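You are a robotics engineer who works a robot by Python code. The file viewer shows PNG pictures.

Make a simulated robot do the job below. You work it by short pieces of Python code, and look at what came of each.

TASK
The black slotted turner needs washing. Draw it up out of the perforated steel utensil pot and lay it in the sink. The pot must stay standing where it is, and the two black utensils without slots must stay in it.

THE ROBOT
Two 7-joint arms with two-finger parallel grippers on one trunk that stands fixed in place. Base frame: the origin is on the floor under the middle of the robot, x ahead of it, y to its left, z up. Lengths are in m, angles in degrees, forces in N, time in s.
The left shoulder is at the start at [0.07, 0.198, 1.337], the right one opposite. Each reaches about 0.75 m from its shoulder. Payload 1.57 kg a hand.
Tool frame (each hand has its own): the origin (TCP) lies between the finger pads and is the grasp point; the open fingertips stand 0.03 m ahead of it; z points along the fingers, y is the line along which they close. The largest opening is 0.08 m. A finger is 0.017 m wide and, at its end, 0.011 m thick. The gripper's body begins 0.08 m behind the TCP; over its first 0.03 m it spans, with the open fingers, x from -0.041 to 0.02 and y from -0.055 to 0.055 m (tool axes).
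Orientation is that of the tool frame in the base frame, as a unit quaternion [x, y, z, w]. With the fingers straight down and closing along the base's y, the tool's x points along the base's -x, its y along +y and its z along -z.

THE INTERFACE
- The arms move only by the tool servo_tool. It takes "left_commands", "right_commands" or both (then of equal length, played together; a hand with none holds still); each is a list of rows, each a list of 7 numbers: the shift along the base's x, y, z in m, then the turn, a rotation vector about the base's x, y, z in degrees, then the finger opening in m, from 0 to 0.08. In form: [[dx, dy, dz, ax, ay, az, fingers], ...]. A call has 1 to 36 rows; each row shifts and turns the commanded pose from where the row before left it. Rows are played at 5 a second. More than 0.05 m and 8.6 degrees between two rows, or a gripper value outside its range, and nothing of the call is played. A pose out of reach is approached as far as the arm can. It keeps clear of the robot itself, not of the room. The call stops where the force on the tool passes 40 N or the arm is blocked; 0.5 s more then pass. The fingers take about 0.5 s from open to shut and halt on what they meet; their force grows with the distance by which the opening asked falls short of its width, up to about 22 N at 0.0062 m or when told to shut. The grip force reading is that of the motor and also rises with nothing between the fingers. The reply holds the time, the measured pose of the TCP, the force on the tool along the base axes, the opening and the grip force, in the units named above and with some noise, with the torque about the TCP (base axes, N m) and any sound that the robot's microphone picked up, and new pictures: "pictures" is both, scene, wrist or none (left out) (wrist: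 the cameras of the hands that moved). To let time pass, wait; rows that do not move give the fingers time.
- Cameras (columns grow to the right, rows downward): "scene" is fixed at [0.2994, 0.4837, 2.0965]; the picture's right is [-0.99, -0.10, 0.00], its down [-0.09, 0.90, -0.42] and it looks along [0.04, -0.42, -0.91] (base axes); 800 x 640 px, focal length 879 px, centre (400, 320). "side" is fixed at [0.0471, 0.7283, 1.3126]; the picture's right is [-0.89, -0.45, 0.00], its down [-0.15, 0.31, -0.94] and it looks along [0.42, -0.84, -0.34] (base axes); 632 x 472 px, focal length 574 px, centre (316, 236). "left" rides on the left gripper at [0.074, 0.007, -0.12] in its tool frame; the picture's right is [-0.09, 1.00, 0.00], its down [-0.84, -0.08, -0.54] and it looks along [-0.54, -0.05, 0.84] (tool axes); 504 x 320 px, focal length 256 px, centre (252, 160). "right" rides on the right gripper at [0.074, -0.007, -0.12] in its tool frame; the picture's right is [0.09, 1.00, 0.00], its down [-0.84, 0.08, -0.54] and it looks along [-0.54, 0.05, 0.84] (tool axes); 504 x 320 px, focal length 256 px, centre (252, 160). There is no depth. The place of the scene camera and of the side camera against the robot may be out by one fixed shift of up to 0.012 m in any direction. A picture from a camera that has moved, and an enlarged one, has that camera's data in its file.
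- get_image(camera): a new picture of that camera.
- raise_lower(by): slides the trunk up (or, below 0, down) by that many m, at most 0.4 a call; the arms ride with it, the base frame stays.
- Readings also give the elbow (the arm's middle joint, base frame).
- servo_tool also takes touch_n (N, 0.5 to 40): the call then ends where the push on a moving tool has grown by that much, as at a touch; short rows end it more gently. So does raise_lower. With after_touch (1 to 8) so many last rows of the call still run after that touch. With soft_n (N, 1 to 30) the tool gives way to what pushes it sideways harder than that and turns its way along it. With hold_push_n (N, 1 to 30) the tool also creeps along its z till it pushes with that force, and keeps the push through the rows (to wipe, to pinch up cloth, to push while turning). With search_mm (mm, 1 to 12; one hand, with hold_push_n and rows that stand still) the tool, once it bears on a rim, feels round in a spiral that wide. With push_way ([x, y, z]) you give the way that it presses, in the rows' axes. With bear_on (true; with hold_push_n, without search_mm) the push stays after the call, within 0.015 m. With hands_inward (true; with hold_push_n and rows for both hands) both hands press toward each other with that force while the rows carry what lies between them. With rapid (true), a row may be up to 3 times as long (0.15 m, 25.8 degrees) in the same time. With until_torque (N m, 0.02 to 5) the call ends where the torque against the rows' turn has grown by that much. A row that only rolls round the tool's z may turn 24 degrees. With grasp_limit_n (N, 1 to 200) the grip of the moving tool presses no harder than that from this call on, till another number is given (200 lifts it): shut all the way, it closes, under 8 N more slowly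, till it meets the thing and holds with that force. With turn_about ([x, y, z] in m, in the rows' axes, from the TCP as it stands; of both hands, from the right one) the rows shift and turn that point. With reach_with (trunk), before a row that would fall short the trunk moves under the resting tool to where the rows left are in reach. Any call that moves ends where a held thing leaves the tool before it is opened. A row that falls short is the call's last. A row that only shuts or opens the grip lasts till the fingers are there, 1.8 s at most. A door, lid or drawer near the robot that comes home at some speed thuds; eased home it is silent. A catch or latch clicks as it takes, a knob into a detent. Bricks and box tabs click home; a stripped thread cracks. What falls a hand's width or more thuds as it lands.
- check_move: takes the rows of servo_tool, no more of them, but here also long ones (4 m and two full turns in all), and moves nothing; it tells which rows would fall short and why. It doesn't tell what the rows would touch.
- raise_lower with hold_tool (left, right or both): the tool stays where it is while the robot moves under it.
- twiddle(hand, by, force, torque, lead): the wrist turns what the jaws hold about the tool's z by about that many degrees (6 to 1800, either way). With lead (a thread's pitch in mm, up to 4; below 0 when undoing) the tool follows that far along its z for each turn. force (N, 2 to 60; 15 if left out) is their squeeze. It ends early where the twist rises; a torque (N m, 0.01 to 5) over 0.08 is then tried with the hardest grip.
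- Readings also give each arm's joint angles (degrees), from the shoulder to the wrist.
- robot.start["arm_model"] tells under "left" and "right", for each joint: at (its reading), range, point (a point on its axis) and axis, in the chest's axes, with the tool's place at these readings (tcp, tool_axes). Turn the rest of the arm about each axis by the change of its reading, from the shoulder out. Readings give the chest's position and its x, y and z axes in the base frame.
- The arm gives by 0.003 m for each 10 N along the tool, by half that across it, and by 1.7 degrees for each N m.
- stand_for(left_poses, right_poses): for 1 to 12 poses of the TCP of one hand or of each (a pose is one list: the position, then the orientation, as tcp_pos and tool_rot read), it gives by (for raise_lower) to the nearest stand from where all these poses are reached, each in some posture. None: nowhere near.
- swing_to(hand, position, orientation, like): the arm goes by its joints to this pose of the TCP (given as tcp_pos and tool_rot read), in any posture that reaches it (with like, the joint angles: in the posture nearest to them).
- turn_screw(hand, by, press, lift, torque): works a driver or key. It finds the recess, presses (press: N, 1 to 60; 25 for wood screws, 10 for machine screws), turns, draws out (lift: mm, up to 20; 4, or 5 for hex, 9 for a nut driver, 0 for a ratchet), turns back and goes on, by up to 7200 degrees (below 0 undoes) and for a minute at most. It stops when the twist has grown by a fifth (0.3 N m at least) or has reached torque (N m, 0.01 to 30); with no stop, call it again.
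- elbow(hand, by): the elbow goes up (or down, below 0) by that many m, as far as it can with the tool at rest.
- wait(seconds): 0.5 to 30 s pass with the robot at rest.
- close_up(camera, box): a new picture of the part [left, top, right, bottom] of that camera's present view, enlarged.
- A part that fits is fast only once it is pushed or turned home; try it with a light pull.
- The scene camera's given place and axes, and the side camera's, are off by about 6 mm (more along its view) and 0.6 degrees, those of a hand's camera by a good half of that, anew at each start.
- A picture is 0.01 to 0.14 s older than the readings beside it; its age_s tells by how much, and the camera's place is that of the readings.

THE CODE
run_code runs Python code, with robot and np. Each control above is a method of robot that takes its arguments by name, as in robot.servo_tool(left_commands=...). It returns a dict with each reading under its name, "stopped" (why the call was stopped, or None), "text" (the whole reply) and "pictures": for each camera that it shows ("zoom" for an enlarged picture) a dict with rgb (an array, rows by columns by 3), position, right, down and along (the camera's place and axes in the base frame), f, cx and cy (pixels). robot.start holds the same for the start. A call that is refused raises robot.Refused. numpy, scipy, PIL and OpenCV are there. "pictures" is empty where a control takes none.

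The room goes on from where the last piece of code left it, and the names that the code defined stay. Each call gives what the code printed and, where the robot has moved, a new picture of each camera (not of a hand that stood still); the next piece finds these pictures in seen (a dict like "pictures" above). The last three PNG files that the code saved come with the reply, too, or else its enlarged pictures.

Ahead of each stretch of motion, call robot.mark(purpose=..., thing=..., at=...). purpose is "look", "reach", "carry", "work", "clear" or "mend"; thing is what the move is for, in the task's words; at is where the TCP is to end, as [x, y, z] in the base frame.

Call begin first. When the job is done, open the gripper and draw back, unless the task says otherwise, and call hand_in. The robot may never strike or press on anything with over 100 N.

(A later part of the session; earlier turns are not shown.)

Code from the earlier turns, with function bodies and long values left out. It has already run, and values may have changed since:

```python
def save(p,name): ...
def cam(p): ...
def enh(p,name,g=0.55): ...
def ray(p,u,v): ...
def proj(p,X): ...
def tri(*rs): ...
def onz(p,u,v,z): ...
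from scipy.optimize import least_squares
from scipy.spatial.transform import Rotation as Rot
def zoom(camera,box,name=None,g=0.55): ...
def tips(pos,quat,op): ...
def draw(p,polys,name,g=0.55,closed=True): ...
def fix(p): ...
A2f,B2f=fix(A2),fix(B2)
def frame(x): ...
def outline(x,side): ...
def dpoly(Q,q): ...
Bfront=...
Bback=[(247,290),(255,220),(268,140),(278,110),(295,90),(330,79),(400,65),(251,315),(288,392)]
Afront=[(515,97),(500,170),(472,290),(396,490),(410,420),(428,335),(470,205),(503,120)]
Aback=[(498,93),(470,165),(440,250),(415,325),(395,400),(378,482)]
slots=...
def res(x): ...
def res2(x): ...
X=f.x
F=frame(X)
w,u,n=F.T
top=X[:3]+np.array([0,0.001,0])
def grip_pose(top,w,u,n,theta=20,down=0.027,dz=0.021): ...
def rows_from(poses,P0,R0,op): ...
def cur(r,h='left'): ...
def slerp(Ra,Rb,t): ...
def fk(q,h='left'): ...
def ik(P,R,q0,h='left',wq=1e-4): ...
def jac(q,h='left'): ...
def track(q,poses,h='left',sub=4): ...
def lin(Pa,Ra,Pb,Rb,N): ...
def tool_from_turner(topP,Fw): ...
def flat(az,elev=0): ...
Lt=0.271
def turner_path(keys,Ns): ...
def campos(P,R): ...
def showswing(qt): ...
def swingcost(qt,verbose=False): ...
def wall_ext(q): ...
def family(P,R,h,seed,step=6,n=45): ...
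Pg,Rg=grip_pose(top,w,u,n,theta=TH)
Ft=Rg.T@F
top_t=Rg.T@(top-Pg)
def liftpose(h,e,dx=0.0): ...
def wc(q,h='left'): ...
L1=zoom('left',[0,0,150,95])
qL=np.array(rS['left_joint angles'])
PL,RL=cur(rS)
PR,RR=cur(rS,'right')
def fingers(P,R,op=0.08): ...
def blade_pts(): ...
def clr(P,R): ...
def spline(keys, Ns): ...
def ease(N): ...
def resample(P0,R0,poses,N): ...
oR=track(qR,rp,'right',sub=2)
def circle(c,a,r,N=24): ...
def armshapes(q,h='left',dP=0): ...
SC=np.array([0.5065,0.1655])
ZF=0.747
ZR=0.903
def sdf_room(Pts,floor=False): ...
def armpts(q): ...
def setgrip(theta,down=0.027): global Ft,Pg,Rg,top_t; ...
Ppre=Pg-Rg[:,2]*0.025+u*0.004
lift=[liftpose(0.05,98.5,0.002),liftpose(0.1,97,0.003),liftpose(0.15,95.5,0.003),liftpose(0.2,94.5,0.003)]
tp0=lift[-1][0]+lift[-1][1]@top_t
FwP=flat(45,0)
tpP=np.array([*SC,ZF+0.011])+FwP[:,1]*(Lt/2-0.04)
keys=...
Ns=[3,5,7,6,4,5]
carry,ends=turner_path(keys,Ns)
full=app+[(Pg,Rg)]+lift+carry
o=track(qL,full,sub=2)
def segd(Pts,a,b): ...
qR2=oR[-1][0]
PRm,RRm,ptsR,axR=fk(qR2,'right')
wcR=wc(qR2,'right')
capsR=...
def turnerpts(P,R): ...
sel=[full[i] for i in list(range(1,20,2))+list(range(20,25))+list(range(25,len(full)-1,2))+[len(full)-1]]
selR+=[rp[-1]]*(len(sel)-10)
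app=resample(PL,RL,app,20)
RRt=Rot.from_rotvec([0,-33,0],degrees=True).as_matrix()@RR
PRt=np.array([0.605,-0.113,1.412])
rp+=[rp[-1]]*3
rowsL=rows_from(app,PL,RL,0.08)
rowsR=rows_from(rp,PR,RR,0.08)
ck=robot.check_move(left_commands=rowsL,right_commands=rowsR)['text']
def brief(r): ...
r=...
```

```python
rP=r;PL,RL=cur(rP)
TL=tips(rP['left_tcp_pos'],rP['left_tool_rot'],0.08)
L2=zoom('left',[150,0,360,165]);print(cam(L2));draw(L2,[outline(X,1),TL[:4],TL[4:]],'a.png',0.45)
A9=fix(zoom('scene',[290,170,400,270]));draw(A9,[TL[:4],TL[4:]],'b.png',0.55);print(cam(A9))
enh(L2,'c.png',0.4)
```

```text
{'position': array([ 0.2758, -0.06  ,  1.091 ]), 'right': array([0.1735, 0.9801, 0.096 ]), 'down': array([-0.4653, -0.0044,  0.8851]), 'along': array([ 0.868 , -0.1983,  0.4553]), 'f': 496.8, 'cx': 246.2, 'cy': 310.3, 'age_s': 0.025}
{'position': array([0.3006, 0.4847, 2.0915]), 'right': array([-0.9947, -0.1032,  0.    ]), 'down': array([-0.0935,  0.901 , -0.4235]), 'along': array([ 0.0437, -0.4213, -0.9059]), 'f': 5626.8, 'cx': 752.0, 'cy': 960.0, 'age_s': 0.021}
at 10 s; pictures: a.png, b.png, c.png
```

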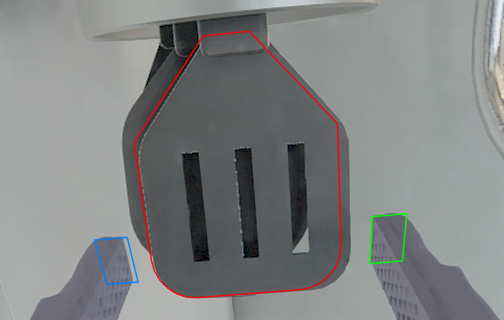

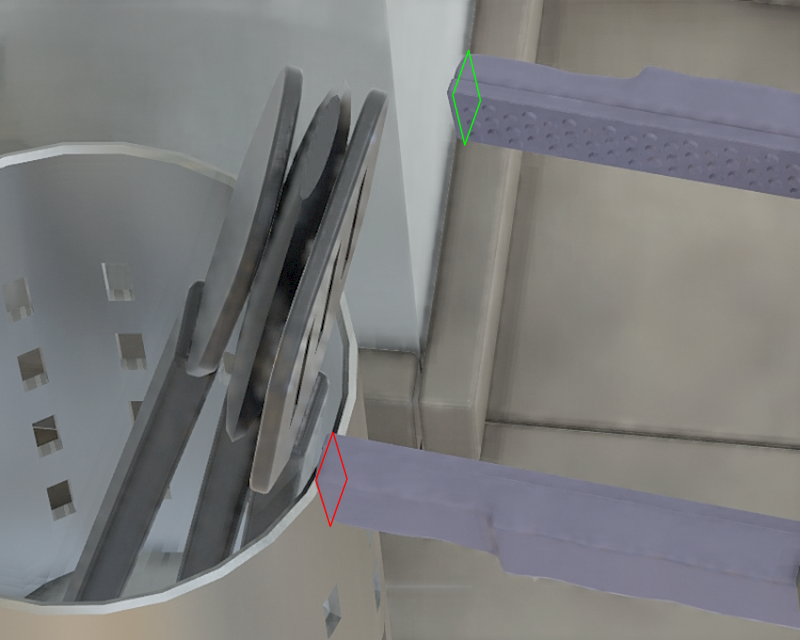

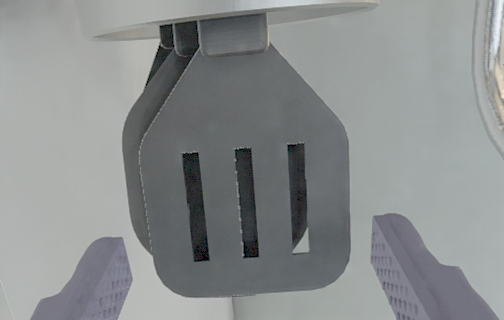

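```python
L2c=dict(L2);L2c['cx']=L2['cx']-2.7
L2front=[(349,140),(350,200),(350,255),(343,275),(325,288),(300,292),(240,295),(190,297),(170,292),(157,272),(148,220),(139,155),(170,100),(195,58),(275,50),(310,88),(342,122)]
L2slots=[((288,144),(304,143),(309,253),(292,253)),((235,149),(251,148),(258,257),(243,258)),((182,153),(198,152),(209,261),(193,262))]
L1slots=[((297,137),(272,138),(322,54),(343,54)),((222,137),(196,137),(252,54),(274,54)),((147,137),(121,137),(186,54),(207,54))]
def res3(y):
    x=y[:16];r=[];Fx=frame(x);sp,sw,s0,s1=x[12:16]
    def sh(p,d): q=dict(p);q['cx']=p['cx']+d[0];q['cy']=p['cy']+d[1];return q
    a,b,l1=sh(A2f,y[16:18]),sh(B2f,y[18:20]),sh(L1,y[20:22])
    for p,pts,s,wt in ((b,Bfront,1,.3),(b,Bback,-1,.3),(a,Afront,1,.3),(a,Aback,-1,.3),(L2c,L2front,1,1)):
        Q=proj(p,outline(x,s)); r+=[wt*dpoly(Q,np.array(q,float)) for q in pts]
    for p,SL,order,wt in ((b,slots,((sw,s0),(-sw,s0),(-sw,s1),(sw,s1)),.4),(L2c,L2slots,((-sw,s1),(sw,s1),(sw,s0),(-sw,s0)),1),(l1,L1slots,((sw,s0),(-sw,s0),(-sw,s1),(sw,s1)),.8)):
        for k,sl in zip((1,0,-1),SL):
            for (aa,bb),q in zip(order,sl): r+=list(wt*(proj(p,x[:3]+Fx@np.array([k*sp+aa,bb,x[11]/2]))-q))
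    r+=list(y[16:20]/8)+list(y[20:22]/5)+[(x[8]-0.03)*3000]
    return np.array(r)
f=least_squares(res3,np.r_[X,np.zeros(6)],x_scale=[.01]*3+[.1]*3+[.01]*10+[10]*6,loss='soft_l1',f_scale=1.5);X2=f.x[:16]
print(f.x.round(4));print(frame(X2).T.round(3));print(np.abs(res3(f.x)).mean())
draw(L2c,[outline(X2,1)],'a.png',0.45);draw(A9,[outline(X2,1),outline(X2,-1)],'b.png',0.55)
print('blade in tool',(RL.T@(X2[:3]-frame(X2)[:,1]*0.027-PL)).round(4),(RL.T@frame(X2)).T.round(3))
# spoon's far edge, taken 9 mm behind the blade
def onplane(p,uv,c,nn):
    o,d=ray(p,*uv);return o+d*((c-o)@nn)/(d@nn)
F2=frame(X2)
for back in (0.008,0.017):
    print(back,[ (F2.T@(onplane(L2c,uv,X2[:3]-F2[:,2]*back,F2[:,2])-X2[:3])).round(4)[:2] for uv in [(122,140),(127,190),(133,230),(150,253)]])
```

```text
[ 0.4401 -0.0928  1.1699 -0.0008 -0.1625 -0.1554  0.071   0.0543  0.03    0.0184  0.0129  0.0033  0.018   0.0029 -0.014  -0.0514 -8.2827 -1.6583
  3.2622 -1.1074 -2.3521 -1.9096]
[[ 0.154  0.988  0.012]
 [-0.161  0.013  0.987]
 [-0.975  0.154 -0.161]]
0.36674003506301395
blade in tool [0.0043 0.0009 0.0452] [[-0.005  1.    -0.01 ]
 [-0.966 -0.007 -0.259]
 [ 0.259 -0.009 -0.966]]
0.008 [array([-0.0431, -0.0577]), array([-0.044 , -0.0403]), array([-0.0439, -0.0256]), array([-0.0387, -0.0164])]
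0.017 [array([-0.0455, -0.058 ]), array([-0.0464, -0.0398]), array([-0.0464, -0.0243]), array([-0.0409, -0.0147])]
at 10 s; pictures: a.png, b.png
```

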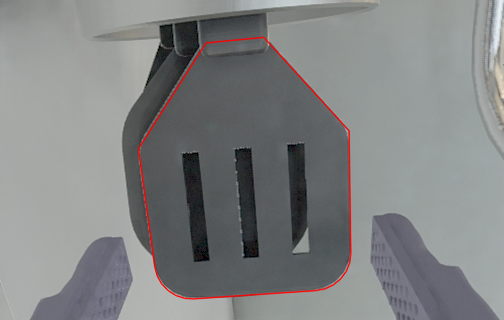

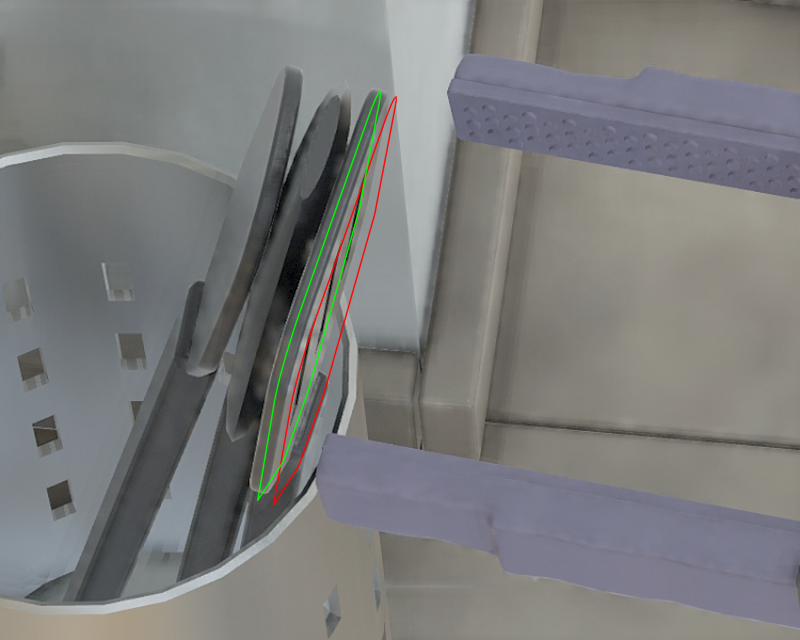

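```python
d=RL@np.array([0.0043,0.0008,0.025])
s=np.diff(np.r_[0,ease(6)])
rows=[[*map(float,d*k),0,0,0,0.08] for k in s]
robot.mark(purpose='reach',thing='black slotted turner',at=[float(v) for v in PL+d])
r=robot.servo_tool(left_commands=rows,pictures='none');brief(r);rG=r
PL,RL=cur(r);print('blade in tool',(RL.T@(X2[:3]-frame(X2)[:,1]*0.027-PL)).round(4))
L3=zoom('left',[150,10,360,175],'a.png',0.45);A10=zoom('scene',[290,170,400,270],'b.png');B10=zoom('side',[280,108,360,184],'c.png')
```

```text
{'stopped': None, 'time': 11.7, 'left_tcp_pos': [0.4241, -0.09, 1.1445], 'left_tool_rot': [0.063, 0.738, -0.054, 0.67], 'left_contact_force': [-0.9, -0.3, -1.0], 'left_torque': [0.02, -0.03, 0.02], 'left_opening': 0.0798, 'left_gripper_force': 0.1, 'left_joint angles': [93.3, -4.1, -137.4, 115.9, 2.1, -105.9, 138.0], 'left_elbow': [0.3196, 0.1621, 1.3307], 'right_tcp_pos': [0.6026, -0.1136, 1.4126], 'right_contact_force': [0.3, -0.2, 0.4], 'right_joint angles': [101.6, 18.9, -59.7, 74.1, 63.3, -105.1, 46.2], 'right_elbow': [0.3046, -0.2583, 1.4015], "left joints allow a turn about the tool's z of": [80.0, -90.0], 'chest position': [0.0034, 0.0001, 1.338]}
blade in tool [-0.0008  0.0002  0.0206]
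at 12 s; pictures: scene, left, side, a.png, b.png, c.png
```

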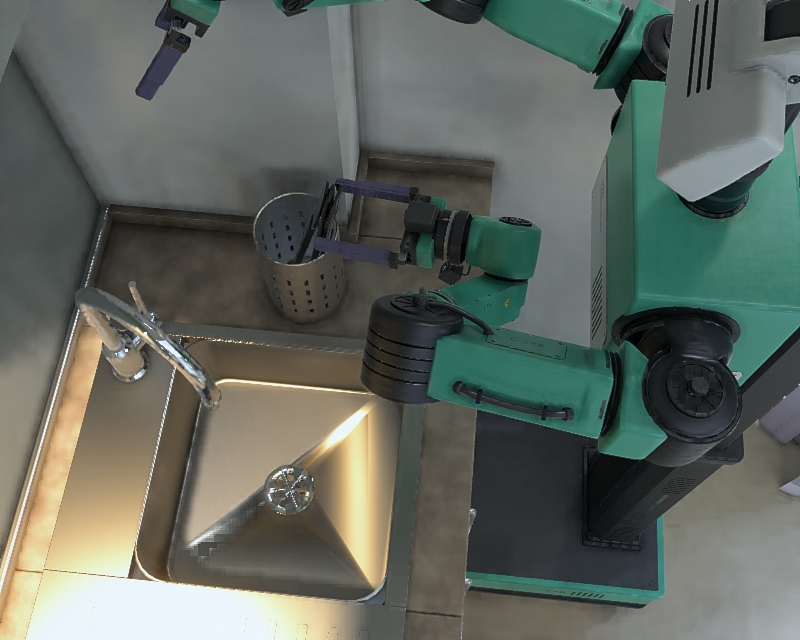

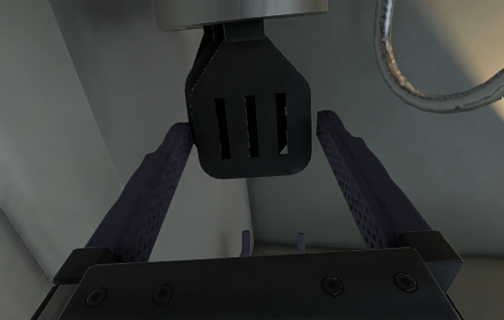

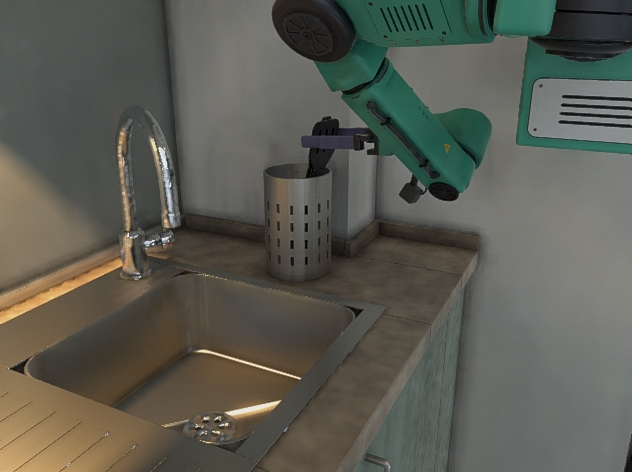

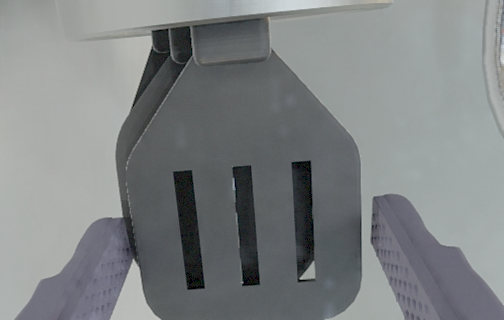

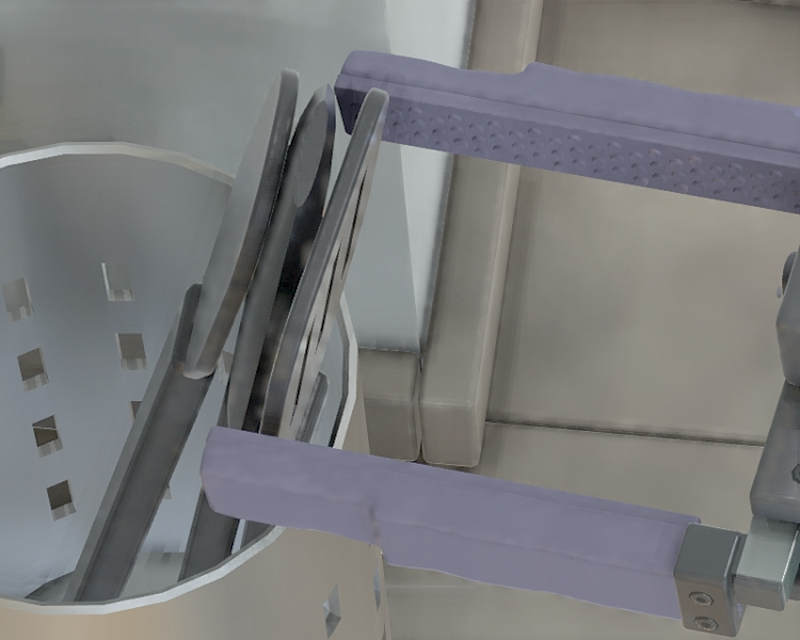

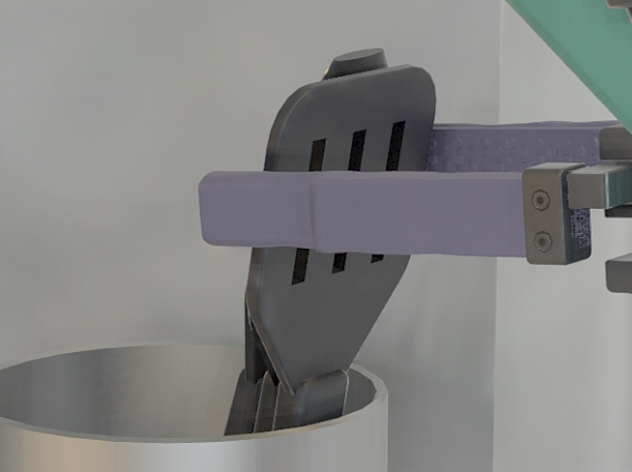

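```python
robot.mark(purpose='reach',thing='black slotted turner',at=[float(v) for v in PL])
r=robot.servo_tool(left_commands=[[0,0,0,0,0,0,0.0]],pictures='none');brief(r);rC=r
L3=zoom('left',[150,10,360,175],'a.png',0.45);A10=zoom('scene',[290,170,400,270],'b.png');B10=zoom('side',[280,108,360,184],'c.png')
```

```text
{'stopped': None, 'time': 12.6, 'left_tcp_pos': [0.4239, -0.0908, 1.1465], 'left_tool_rot': [0.063, 0.737, -0.051, 0.671], 'left_contact_force': [-0.8, 0.3, 0.2], 'left_mean force': [-0.06, 0.27, 0.13], 'left_torque': [-0.04, 0.02, -0.01], 'left_opening': 0.0709, 'left_gripper_force': 22.4, 'left_joint angles': [93.3, -4.1, -137.4, 115.8, 2.0, -105.8, 137.8], 'left_elbow': [0.3196, 0.1621, 1.3307], 'right_tcp_pos': [0.6027, -0.1135, 1.4125], 'right_contact_force': [-0.2, -0.5, 0.0], 'right_joint angles': [101.6, 18.9, -59.7, 74.1, 63.4, -105.1, 46.2], 'right_elbow': [0.3046, -0.2583, 1.4015], "left joints allow a turn about the tool's z of": [80.0, -90.0], 'chest position': [0.0035, 0.0002, 1.338]}
at 13 s; pictures: scene, left, side, a.png, b.png, c.png
```

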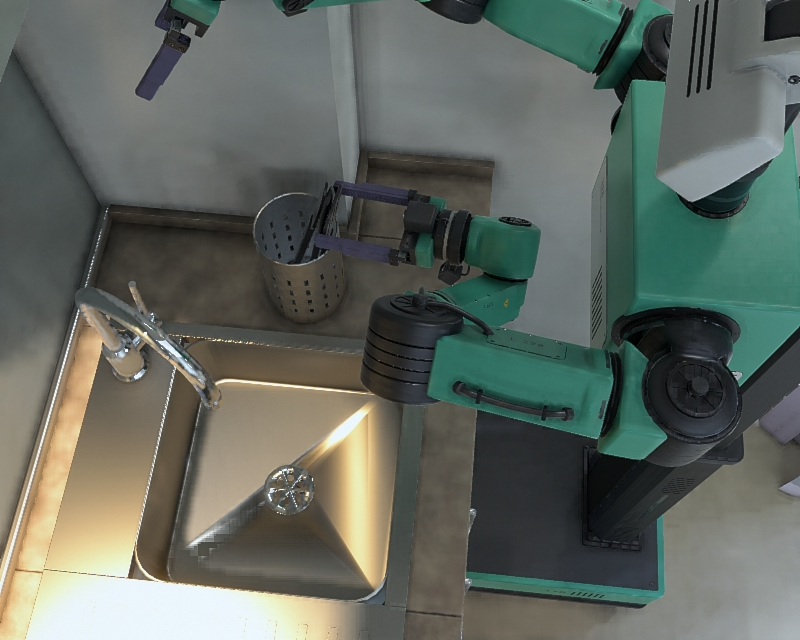

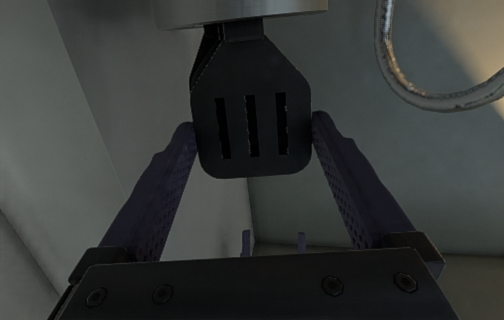

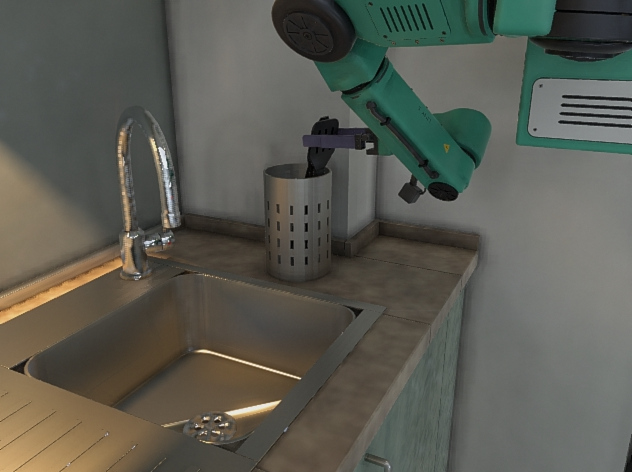

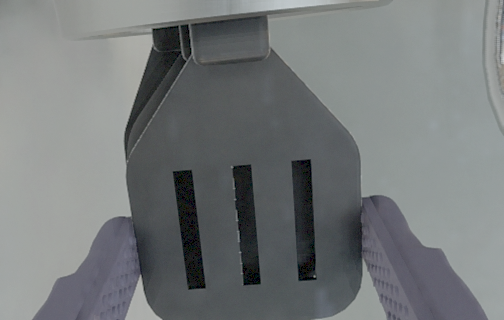

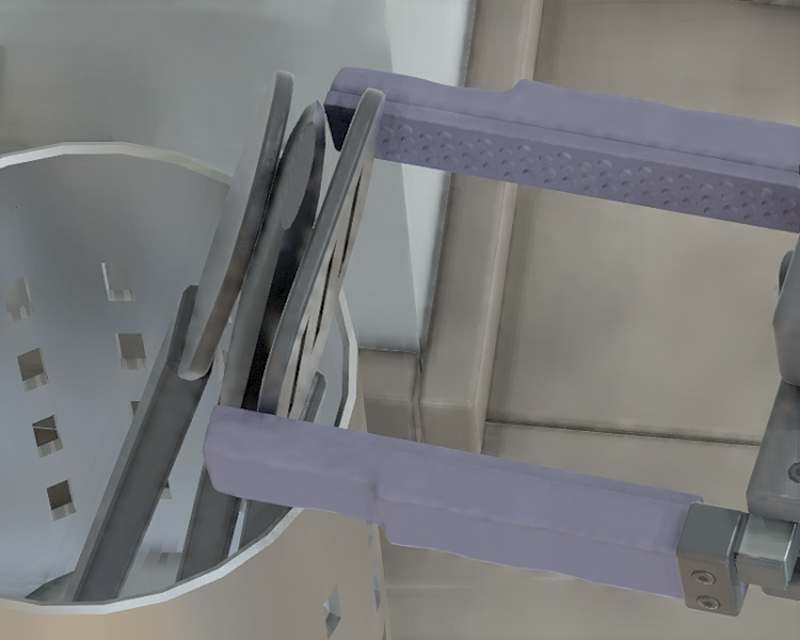

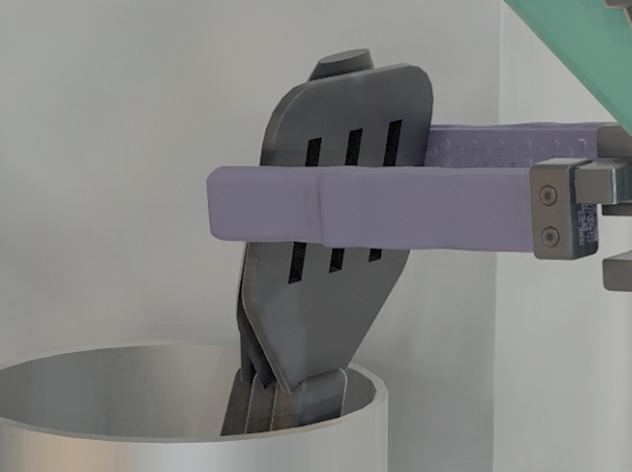

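```python
PL,RL=cur(rC);F2=frame(X2);top2=X2[:3]+np.array([0.001,-0.0003,0.0005])
Ft=RL.T@F2;top_t=RL.T@(top2-PL)
u2=F2[:,1];rim2=top2-u2*(top2[2]-1.08)/u2[2]
def liftpose2(h):
    ang=5.0*np.clip(h/0.2,0,1);dx=0.003*np.clip(h/0.06,0,1)
    Fw=Rot.from_rotvec(F2[:,0]*np.radians(ang)).as_matrix()@F2
    tp=rim2+np.array([dx,0,0])+Fw[:,1]*((top2[2]+h-1.08)/Fw[2,1]);return tool_from_turner(tp,Fw)
for h in (0,0.1,0.2): P,R=liftpose2(h);print(P.round(4),(R@Ft)[:,1].round(3),turnerpts(P,R)[-2:].mean(0).round(3))
lp=[liftpose2(h) for h in ease(10)*0.09]
robot.mark(purpose='carry',thing='black slotted turner',at=[float(v) for v in liftpose2(0.2)[0]])
r=robot.servo_tool(left_commands=rows_from(lp,PL,RL,0.0),pictures='none');brief(r);cmd=lp[-1]
L3=zoom('left',[150,0,360,175],'a.png',0.45);A10=zoom('scene',[240,120,400,330],'b.png');B10=zoom('side',[240,50,400,290],'c.png')
```

```text
[ 0.4239 -0.0908  1.1465] [-0.161  0.013  0.987] [ 0.485 -0.097  0.903]
[ 0.4179 -0.0906  1.2473] [-0.118  0.007  0.993] [ 0.468 -0.095  1.001]
[ 0.4177 -0.0918  1.3481] [-0.075 -0.     0.997] [ 0.457 -0.094  1.1  ]
{'stopped': None, 'time': 15.1, 'left_tcp_pos': [0.4199, -0.0906, 1.2365], 'left_tool_rot': [0.065, 0.749, -0.052, 0.658], 'left_contact_force': [-0.2, 0.8, -0.5], 'left_torque': [0.0, 0.01, -0.02], 'left_opening': 0.0709, 'left_gripper_force': 21.9, 'left_joint angles': [104.8, 3.3, -123.8, 128.7, 11.3, -105.2, 128.6], 'left_elbow': [0.316, 0.1886, 1.385], 'right_tcp_pos': [0.6026, -0.1134, 1.4127], 'right_contact_force': [-0.3, -0.1, -0.5], 'right_joint angles': [101.9, 18.7, -59.7, 73.7, 63.4, -105.1, 46.0], 'right_elbow': [0.3073, -0.2559, 1.4015], "left joints allow a turn about the tool's z of": [120.0, -120.0], 'chest position': [0.0031, -0.0001, 1.3371]}
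at 15 s; pictures: scene, left, side, a.png, b.png, c.png
```

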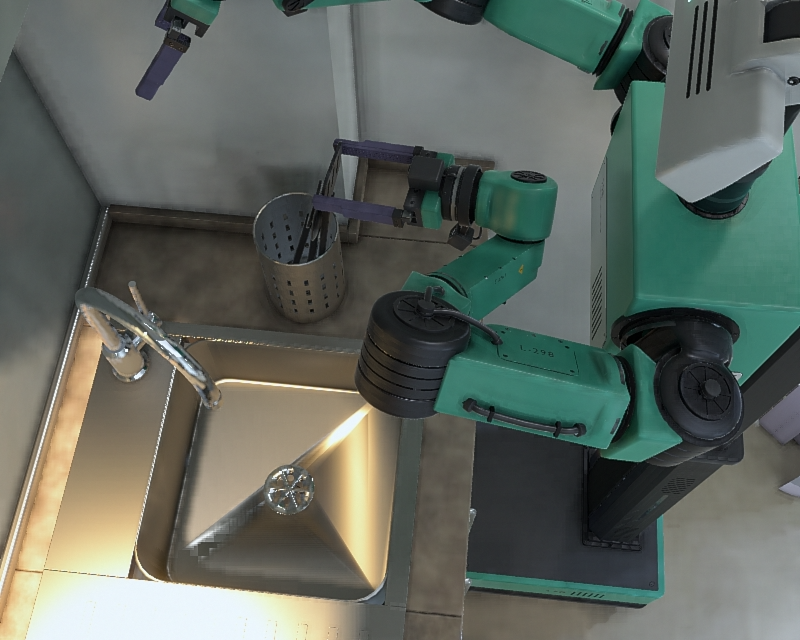

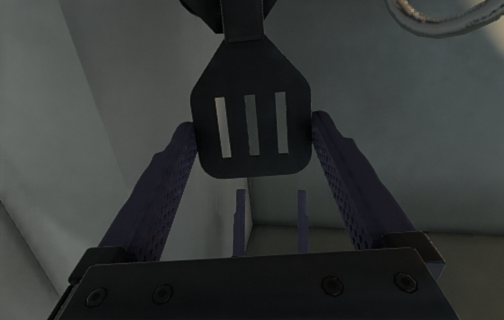

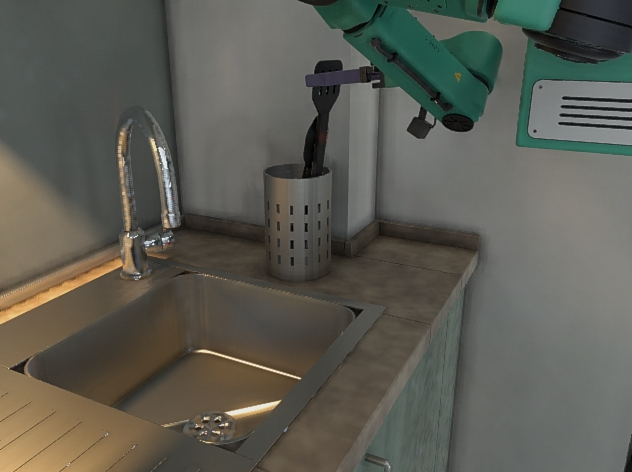

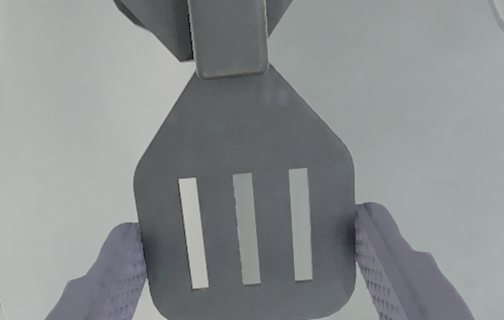

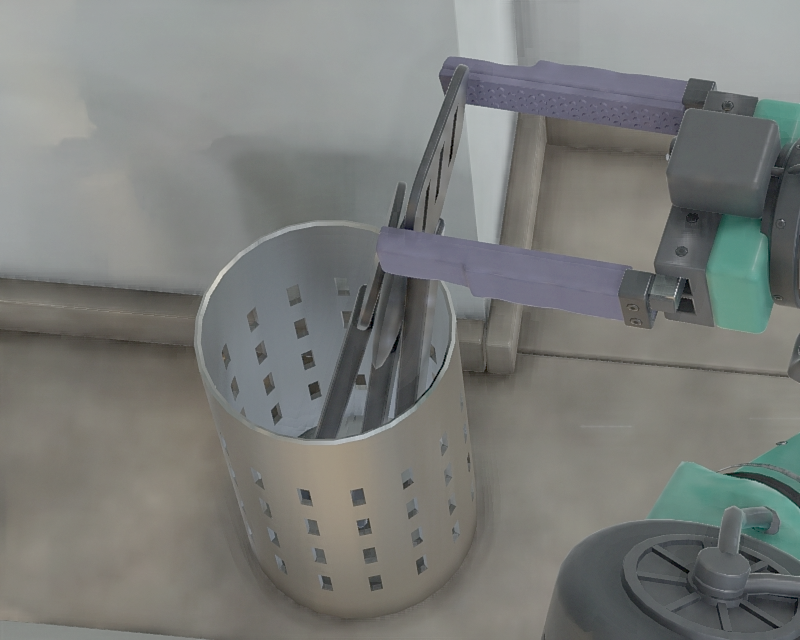

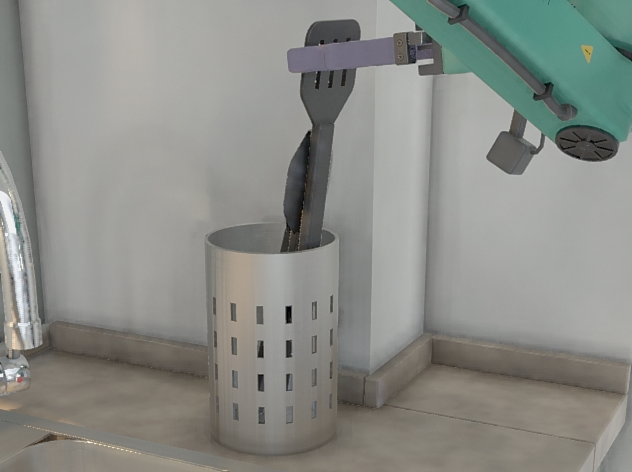

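```python
qR2=np.array(r['right_joint angles']);PRm,RRm,ptsR,axR=fk(qR2,'right');wcR=wc(qR2,'right')
capsR=[(ptsR[1],ptsR[3],0.05),(ptsR[3],ptsR[4],0.055),(ptsR[4],wcR,0.045),(wcR,ptsR[5],0.045),(ptsR[5],PRm-RRm[:,2]*0.08,0.05),(PRm-RRm[:,2]*0.08,PRm,0.05),(campos(PRm,RRm),ptsR[6],0.022)]
lp=[liftpose2(h) for h in 0.09+ease(10)*0.11]
o=track(np.array(r['left_joint angles']),lp,sub=2);allp=np.vstack(armpts(o[-1][0])+[turnerpts(*lp[-1])])
dR=min(segd(allp,a,b).min()-rr for a,b,rr in capsR);print('to right arm',dR)
rows=rows_from(lp,*cmd,0.0);ck=robot.check_move(left_commands=rows)['text'];print(ck)
if 'every row' in ck and dR>0.015:
    robot.mark(purpose='carry',thing='black slotted turner',at=[float(v) for v in lp[-1][0]])
    r=robot.servo_tool(left_commands=rows,pictures='none');brief(r);cmd=lp[-1]
    A10=fix(zoom('scene',[240,70,420,330],'b.png'));B10=fix(zoom('side',[250,90,390,200],'c.png'));print(cam(B10))
    print(proj(B10,turnerpts(*cur(r))[-2:]))
```

```text
to right arm 0.038531784104571594
every row is in reach
{'stopped': None, 'time': 17.4, 'left_tcp_pos': [0.418, -0.0902, 1.3461], 'left_tool_rot': [0.067, 0.763, -0.051, 0.64], 'left_contact_force': [-0.9, 0.4, -0.2], 'left_torque': [-0.01, 0.03, 0.01], 'left_opening': 0.0709, 'left_gripper_force': 22.3, 'left_joint angles': [113.6, 11.2, -103.0, 133.0, 28.2, -102.1, 114.0], 'left_elbow': [0.3028, 0.219, 1.4328], 'right_tcp_pos': [0.6028, -0.1132, 1.4125], 'right_contact_force': [-0.7, -0.2, -0.7], 'right_joint angles': [102.0, 18.6, -59.7, 73.5, 63.4, -105.1, 45.9], 'right_elbow': [0.308, -0.2581, 1.4015], "left joints allow a turn about the tool's z of": [190.0, -120.0], 'chest position': [0.0043, -0.0007, 1.3358]}
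{'position': array([0.0483, 0.7293, 1.3076]), 'right': array([-0.8945, -0.447 ,  0.    ]), 'down': array([-0.1529,  0.3059, -0.9397]), 'along': array([ 0.42  , -0.8406, -0.342 ]), 'f': 2461.2, 'cx': 298.8, 'cy': 626.5, 'age_s': 0.046}
[[321.08461964 310.04619514]
 [278.02161768 322.60768916]]
at 17 s; pictures: scene, left, side, b.png, c.png
```

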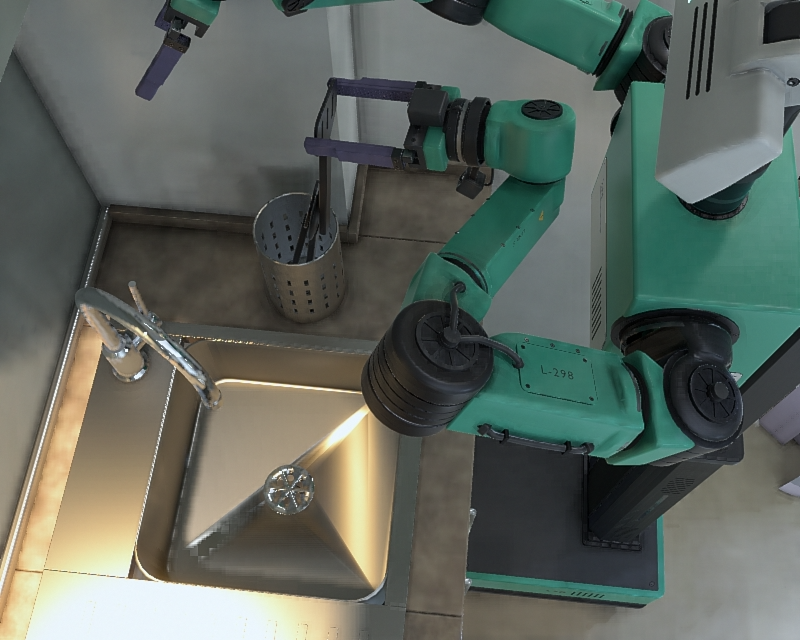

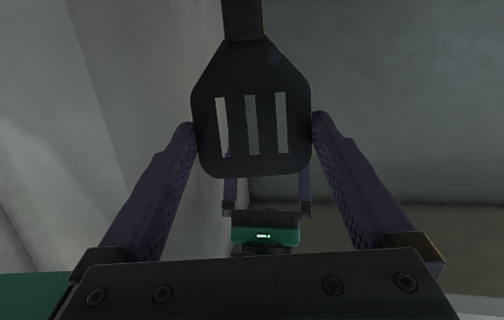

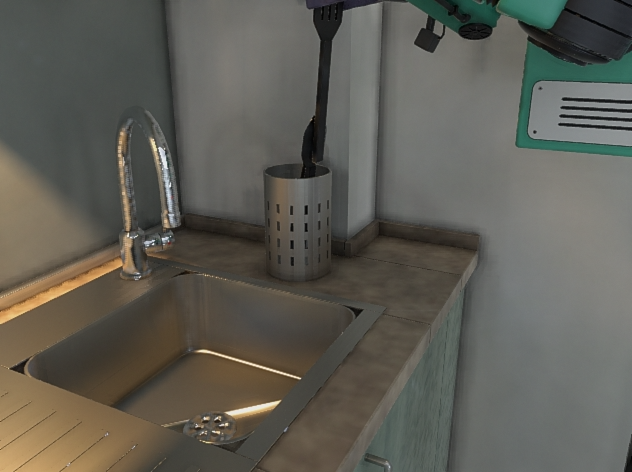

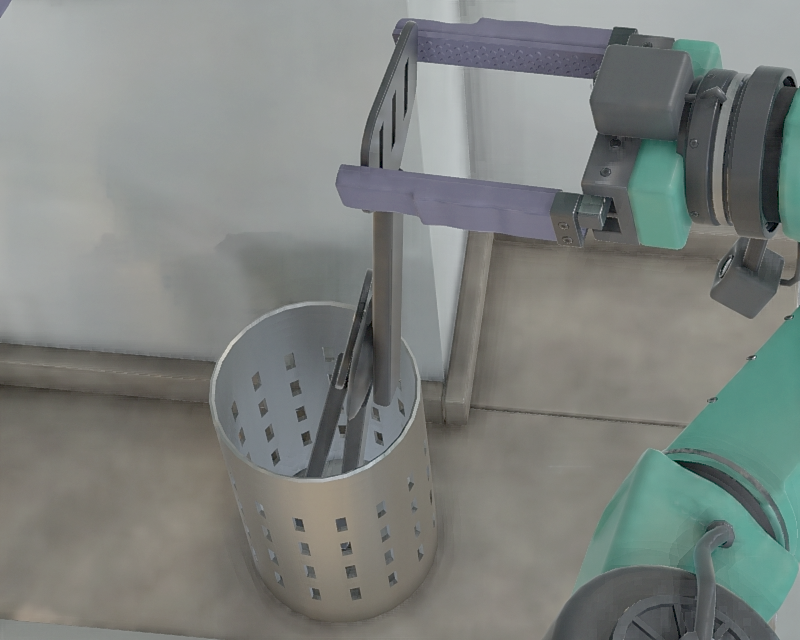

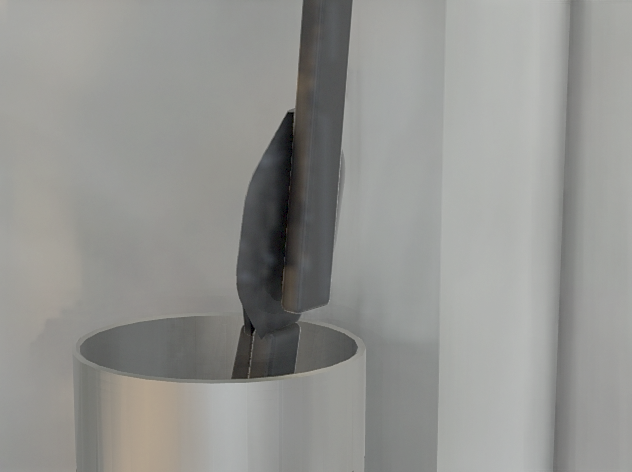

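```python
Lt=0.269
tp0=cmd[0]+cmd[1]@top_t;Fc=cmd[1]@Ft;az0=np.degrees(np.arctan2(Fc[0,0],-Fc[1,0]));print(tp0,az0)
FwP=flat(45,0);tpP=np.array([*SC,ZF+0.011])+FwP[:,1]*(Lt/2-0.04);print(tpP)
keys=[[*tp0,az0,94.3],[0.44,-0.083,1.366,169,76],[0.46,0.02,1.28,145,48],[0.465,0.09,1.15,95,30],[0.45,0.108,1.045,53,18],[0.442,0.101,0.93,45,10],[tpP[0],tpP[1],0.80,45,3]]
dense,ends=turner_path(keys,[25,45,65,55,35,35])
allp=[cmd]+dense
ds=[max(np.linalg.norm(b[0]-a[0])/0.028,np.degrees(Rot.from_matrix(b[1]@a[1].T).magnitude())/6.5) for a,b in zip(allp[:-1],allp[1:])]
S_=np.r_[0,np.cumsum(ds)];print(S_[-1])
N=36;v=np.minimum(1,np.minimum((np.arange(N)+0.6)/4.5,(N-np.arange(N)-0.3)/4.0));ss=np.cumsum(v)/v.sum()*S_[-1]
carry=[]
for s in ss:
    x=np.interp(s,S_,np.arange(len(S_)));i=min(int(x),len(dense)-1);f_=x-i
    carry.append((allp[i][0]*(1-f_)+allp[i+1][0]*f_,slerp(allp[i][1],allp[i+1][1],f_)))
rows=rows_from(carry,*cmd,0.0);RW=np.array(rows);print(np.linalg.norm(RW[:,:3],axis=1).max(),np.linalg.norm(RW[:,3:6],axis=1).max())
o=track(np.array(r['left_joint angles']),carry,sub=2)
tap=[np.array(p) for p in ([0.741,0.046,0.9],[0.741,0.046,1.12],[0.68,0.07,1.18],[0.62,0.09,1.12],[0.607,0.095,1.025])]
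for i,((P,R),(q,e)) in enumerate(zip(carry,o)):
    AP=np.vstack(armpts(q));TP=turnerpts(P,R);al=np.vstack([AP,TP])
    dR=min(segd(al,a,b).min()-rr for a,b,rr in capsR);dT=min(segd(al,a,b).min()-0.015 for a,b in zip(tap[:-1],tap[1:]))
    pot=segd(al,np.array([0.5,-0.106,0.9]),np.array([0.5,-0.106,1.08])).min()-0.057
    print(i,P.round(3),q.round(0),'e',round(e,3),'Rarm',round(dR,3),'tap',round(dT,3),'room',round(sdf_room(al).min(),3),'pot',round(pot,3),'end',TP[-2:].mean(0).round(3))
print(robot.check_move(left_commands=rows)['text'])
```

```text
[ 0.43682648 -0.0943888   1.37041337] 171.13335486528288
[0.43967841 0.09867841 0.758     ]
32.20522188623245
0.028120945528570595 6.527889020742944
0 [ 0.417 -0.092  1.348] [ 113.   11. -102.  132.   29. -102.  114.] e 0.0 Rarm 0.038 tap 0.222 room 0.199 pot -0.004 end [ 0.454 -0.097  1.102]
1 [ 0.417 -0.091  1.349] [ 113.   12. -100.  132.   32. -101.  113.] e 0.0 Rarm 0.036 tap 0.228 room 0.198 pot 0.006 end [ 0.443 -0.095  1.101]
2 [ 0.416 -0.09   1.35 ] [ 113.   13.  -97.  132.   37. -100.  110.] e 0.0 Rarm 0.034 tap 0.237 room 0.198 pot 0.022 end [ 0.426 -0.091  1.101]
3 [ 0.415 -0.086  1.351] [112.  15. -93. 132.  43. -99. 107.] e 0.0 Rarm 0.033 tap 0.249 room 0.199 pot 0.045 end [ 0.403 -0.083  1.102]
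4 [ 0.415 -0.079  1.351] [111.  17. -88. 132.  51. -97. 102.] e 0.0 Rarm 0.036 tap 0.261 room 0.202 pot 0.074 end [ 0.376 -0.071  1.105]
5 [ 0.417 -0.065  1.346] [110.  22. -84. 132.  57. -94.  97.] e 0.0 Rarm 0.046 tap 0.263 room 0.203 pot 0.1 end [ 0.353 -0.049  1.106]
6 [ 0.42  -0.045  1.335] [107.  28. -81. 134.  63. -91.  89.] e 0.0 Rarm 0.064 tap 0.252 room 0.199 pot 0.119 end [ 0.336 -0.019  1.102]
7 [ 0.424 -0.022  1.322] [105.  35. -79. 136.  68. -87.  81.] e 0.0 Rarm 0.083 tap 0.233 room 0.194 pot 0.136 end [0.324 0.017 1.097]
8 [0.429 0.001 1.307] [102.  42. -78. 136.  73. -83.  71.] e 0.0 Rarm 0.105 tap 0.213 room 0.188 pot 0.15 end [0.316 0.056 1.091]
9 [0.433 0.022 1.291] [100.  47. -77. 136.  79. -80.  60.] e 0.0 Rarm 0.128 tap 0.193 room 0.182 pot 0.158 end [0.313 0.095 1.085]
10 [0.436 0.04  1.275] [ 98.  51. -76. 134.  83. -79.  49.] e 0.0 Rarm 0.146 tap 0.176 room 0.176 pot 0.154 end [0.313 0.131 1.079]
11 [0.439 0.055 1.26 ] [ 96.  53. -76. 132.  88. -78.  39.] e 0.0 Rarm 0.161 tap 0.161 room 0.169 pot 0.15 end [0.318 0.165 1.072]
12 [0.442 0.068 1.245] [ 94.  55. -76. 130.  91. -78.  28.] e 0.0 Rarm 0.179 tap 0.147 room 0.161 pot 0.149 end [0.328 0.196 1.064]
13 [0.445 0.08  1.23 ] [ 93.  56. -77. 127.  94. -78.  18.] e 0.0 Rarm 0.196 tap 0.134 room 0.153 pot 0.149 end [0.341 0.225 1.056]
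14 [0.449 0.09  1.215] [ 92.  56. -77. 124.  96. -78.   9.] e 0.0 Rarm 0.202 tap 0.122 room 0.145 pot 0.152 end [0.358 0.251 1.048]
15 [0.452 0.1   1.201] [ 90.  56. -78. 121.  97. -79.  -1.] e 0.0 Rarm 0.208 tap 0.112 room 0.139 pot 0.155 end [0.377 0.274 1.04 ]
16 [0.456 0.107 1.186] [ 89.  55. -79. 118.  98. -81.  -9.] e 0.0 Rarm 0.21 tap 0.104 room 0.134 pot 0.156 end [0.399 0.294 1.031]
17 [0.459 0.114 1.171] [ 88.  54. -80. 115.  98. -82. -17.] e 0.0 Rarm 0.213 tap 0.097 room 0.123 pot 0.157 end [0.422 0.31  1.023]
18 [0.462 0.119 1.157] [ 87.  52. -81. 113.  98. -83. -25.] e 0.0 Rarm 0.215 tap 0.093 room 0.113 pot 0.153 end [0.446 0.323 1.015]
19 [0.465 0.122 1.143] [ 86.  50. -83. 110.  97. -84. -32.] e 0.0 Rarm 0.218 tap 0.09 room 0.105 pot 0.15 end [0.471 0.331 1.008]
20 [0.466 0.125 1.132] [ 86.  49. -84. 108.  96. -85. -39.] e 0.0 Rarm 0.218 tap 0.088 room 0.099 pot 0.147 end [0.497 0.336 1.002]
21 [0.467 0.127 1.12 ] [ 85.  48. -85. 107.  95. -86. -45.] e 0.0 Rarm 0.218 tap 0.086 room 0.093 pot 0.144 end [0.522 0.337 0.996]
22 [0.468 0.129 1.108] [ 84.  46. -86. 106.  93. -86. -52.] e 0.0 Rarm 0.219 tap 0.084 room 0.087 pot 0.143 end [0.546 0.334 0.99 ]
23 [0.467 0.13  1.095] [ 83.  45. -88. 105.  91. -86. -57.] e 0.0 Rarm 0.222 tap 0.083 room 0.08 pot 0.142 end [0.569 0.328 0.983]
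24 [0.466 0.13  1.077] [ 82.  44. -90. 105.  88. -85. -62.] e 0.0 Rarm 0.225 tap 0.083 room 0.071 pot 0.137 end [0.591 0.319 0.973]
25 [0.465 0.129 1.05 ] [ 80.  43. -93. 105.  83. -82. -65.] e 0.0 Rarm 0.235 tap 0.083 room 0.057 pot 0.122 end [0.608 0.31  0.956]
26 [0.463 0.126 1.022] [ 78.  41. -96. 105.  78. -79. -66.] e 0.0 Rarm 0.243 tap 0.084 room 0.044 pot 0.11 end [0.618 0.301 0.937]
27 [0.461 0.122 0.994] [ 75.  40. -99. 103.  73. -77. -66.] e 0.0 Rarm 0.253 tap 0.084 room 0.038 pot 0.104 end [0.625 0.294 0.917]
28 [0.46  0.12  0.966] [  73.   37. -101.  101.   68.  -74.  -65.] e 0.0 Rarm 0.267 tap 0.082 room 0.036 pot 0.099 end [0.628 0.289 0.897]
29 [0.458 0.118 0.938] [  70.   35. -104.   98.   64.  -71.  -64.] e 0.0 Rarm 0.284 tap 0.079 room 0.034 pot 0.097 end [0.629 0.288 0.876]
30 [0.457 0.117 0.91 ] [  67.   33. -106.   94.   60.  -68.  -62.] e 0.0 Rarm 0.303 tap 0.079 room 0.032 pot 0.094 end [0.629 0.288 0.856]
31 [0.456 0.116 0.882] [  64.   30. -108.   90.   57.  -65.  -61.] e 0.0 Rarm 0.323 tap 0.081 room 0.031 pot 0.092 end [0.629 0.288 0.834]
32 [0.455 0.115 0.856] [  62.   26. -110.   84.   54.  -63.  -60.] e 0.0 Rarm 0.343 tap 0.084 room 0.029 pot 0.091 end [0.629 0.288 0.814]
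33 [0.455 0.115 0.837] [  59.   24. -111.   80.   52.  -60.  -59.] e 0.0 Rarm 0.359 tap 0.091 room 0.028 pot 0.09 end [0.63  0.289 0.799]
34 [0.455 0.115 0.825] [  58.   22. -111.   76.   51.  -59.  -59.] e 0.0 Rarm 0.369 tap 0.096 room 0.028 pot 0.089 end [0.63  0.289 0.79 ]
35 [0.455 0.115 0.82 ] [  57.   21. -112.   75.   51.  -58.  -59.] e 0.0 Rarm 0.373 tap 0.098 room 0.027 pot 0.089 end [0.63  0.289 0.786]
every row is in reach
at 17 s; pictures: scene, side
```

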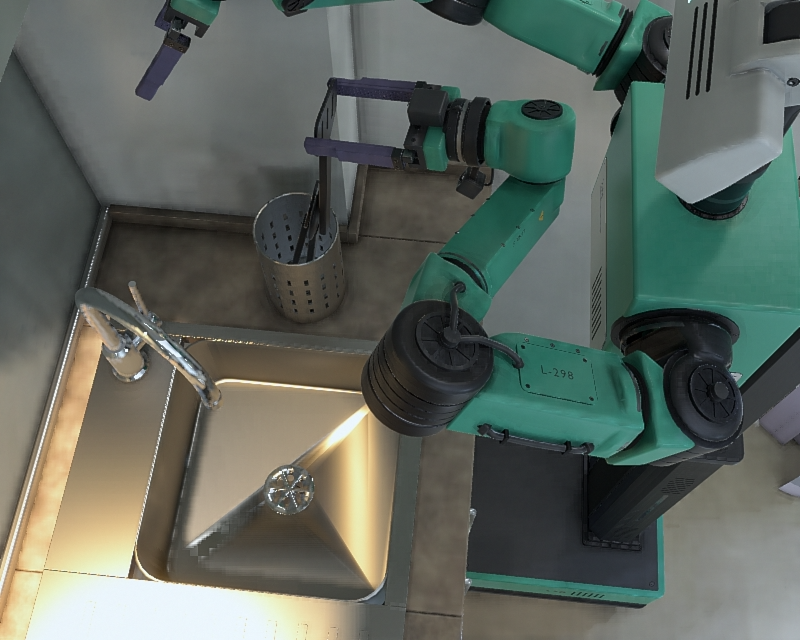

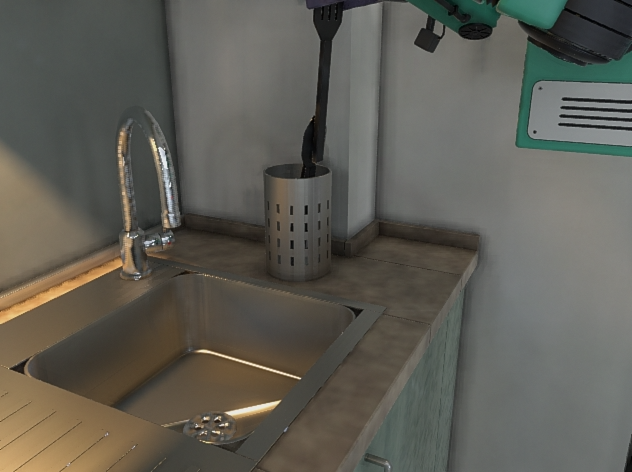

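```python
def at_s(s):
    x=np.interp(s,S_,np.arange(len(S_)));i=min(int(x),len(dense)-1);f_=x-i
    return (allp[i][0]*(1-f_)+allp[i+1][0]*f_,slerp(allp[i][1],allp[i+1][1],f_))
def prof(N,a,b):
    v=np.minimum(1,np.minimum((np.arange(N)+0.6)/a,(N-np.arange(N)-0.3)/b));return np.cumsum(v)/v.sum()
s1=ss[25]
c1=[at_s(s) for s in prof(30,5,3.5)*s1]
rows=rows_from(c1,*cmd,0.0);ck=robot.check_move(left_commands=rows)['text'];print(ck)
if 'every row' in ck:
    robot.mark(purpose='carry',thing='black slotted turner',at=[0.454,0.113,0.778])
    r=robot.servo_tool(left_commands=rows,pictures='none');brief(r);cmd=c1[-1]
    def tpoly(P,R):
        tp=P+R@top_t;Fw=R@Ft;pp=[(0,.03),(.012,.0355),(.055,.0355),(.085,.013),(Lt,.013)]
        return np.array([tp+Fw[:,0]*hw-Fw[:,1]*b for b,hw in pp]+[tp-Fw[:,0]*hw-Fw[:,1]*b for b,hw in pp[::-1]])
    B11=fix(zoom('side',[0,130,400,440]));draw(B11,[tpoly(*cur(r))],'b.png',0.7)
    A11=zoom('scene',[240,160,380,330],'a.png')
```

```text
every row is in reach
{'stopped': None, 'time': 23.8, 'left_tcp_pos': [0.4649, 0.1299, 1.0486], 'left_tool_rot': [0.9, 0.436, -0.024, 0.005], 'left_contact_force': [0.8, 0.9, -0.6], 'left_torque': [-0.05, 0.04, 0.01], 'left_opening': 0.0709, 'left_gripper_force': 21.8, 'left_joint angles': [79.7, 43.6, -91.4, 106.4, 83.0, -83.3, -65.3], 'left_elbow': [0.268, 0.3491, 1.2993], 'right_tcp_pos': [0.6031, -0.1118, 1.4118], 'right_contact_force': [-0.6, 0.3, 0.3], 'right_joint angles': [102.3, 18.4, -59.7, 73.2, 63.5, -105.3, 45.8], 'right_elbow': [0.3081, -0.2541, 1.3968], "left joints allow a turn about the tool's z of": [100.0, -240.0], 'chest position': [0.0046, 0.0002, 1.3345]}
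at 24 s; pictures: scene, left, side, b.png, a.png
```

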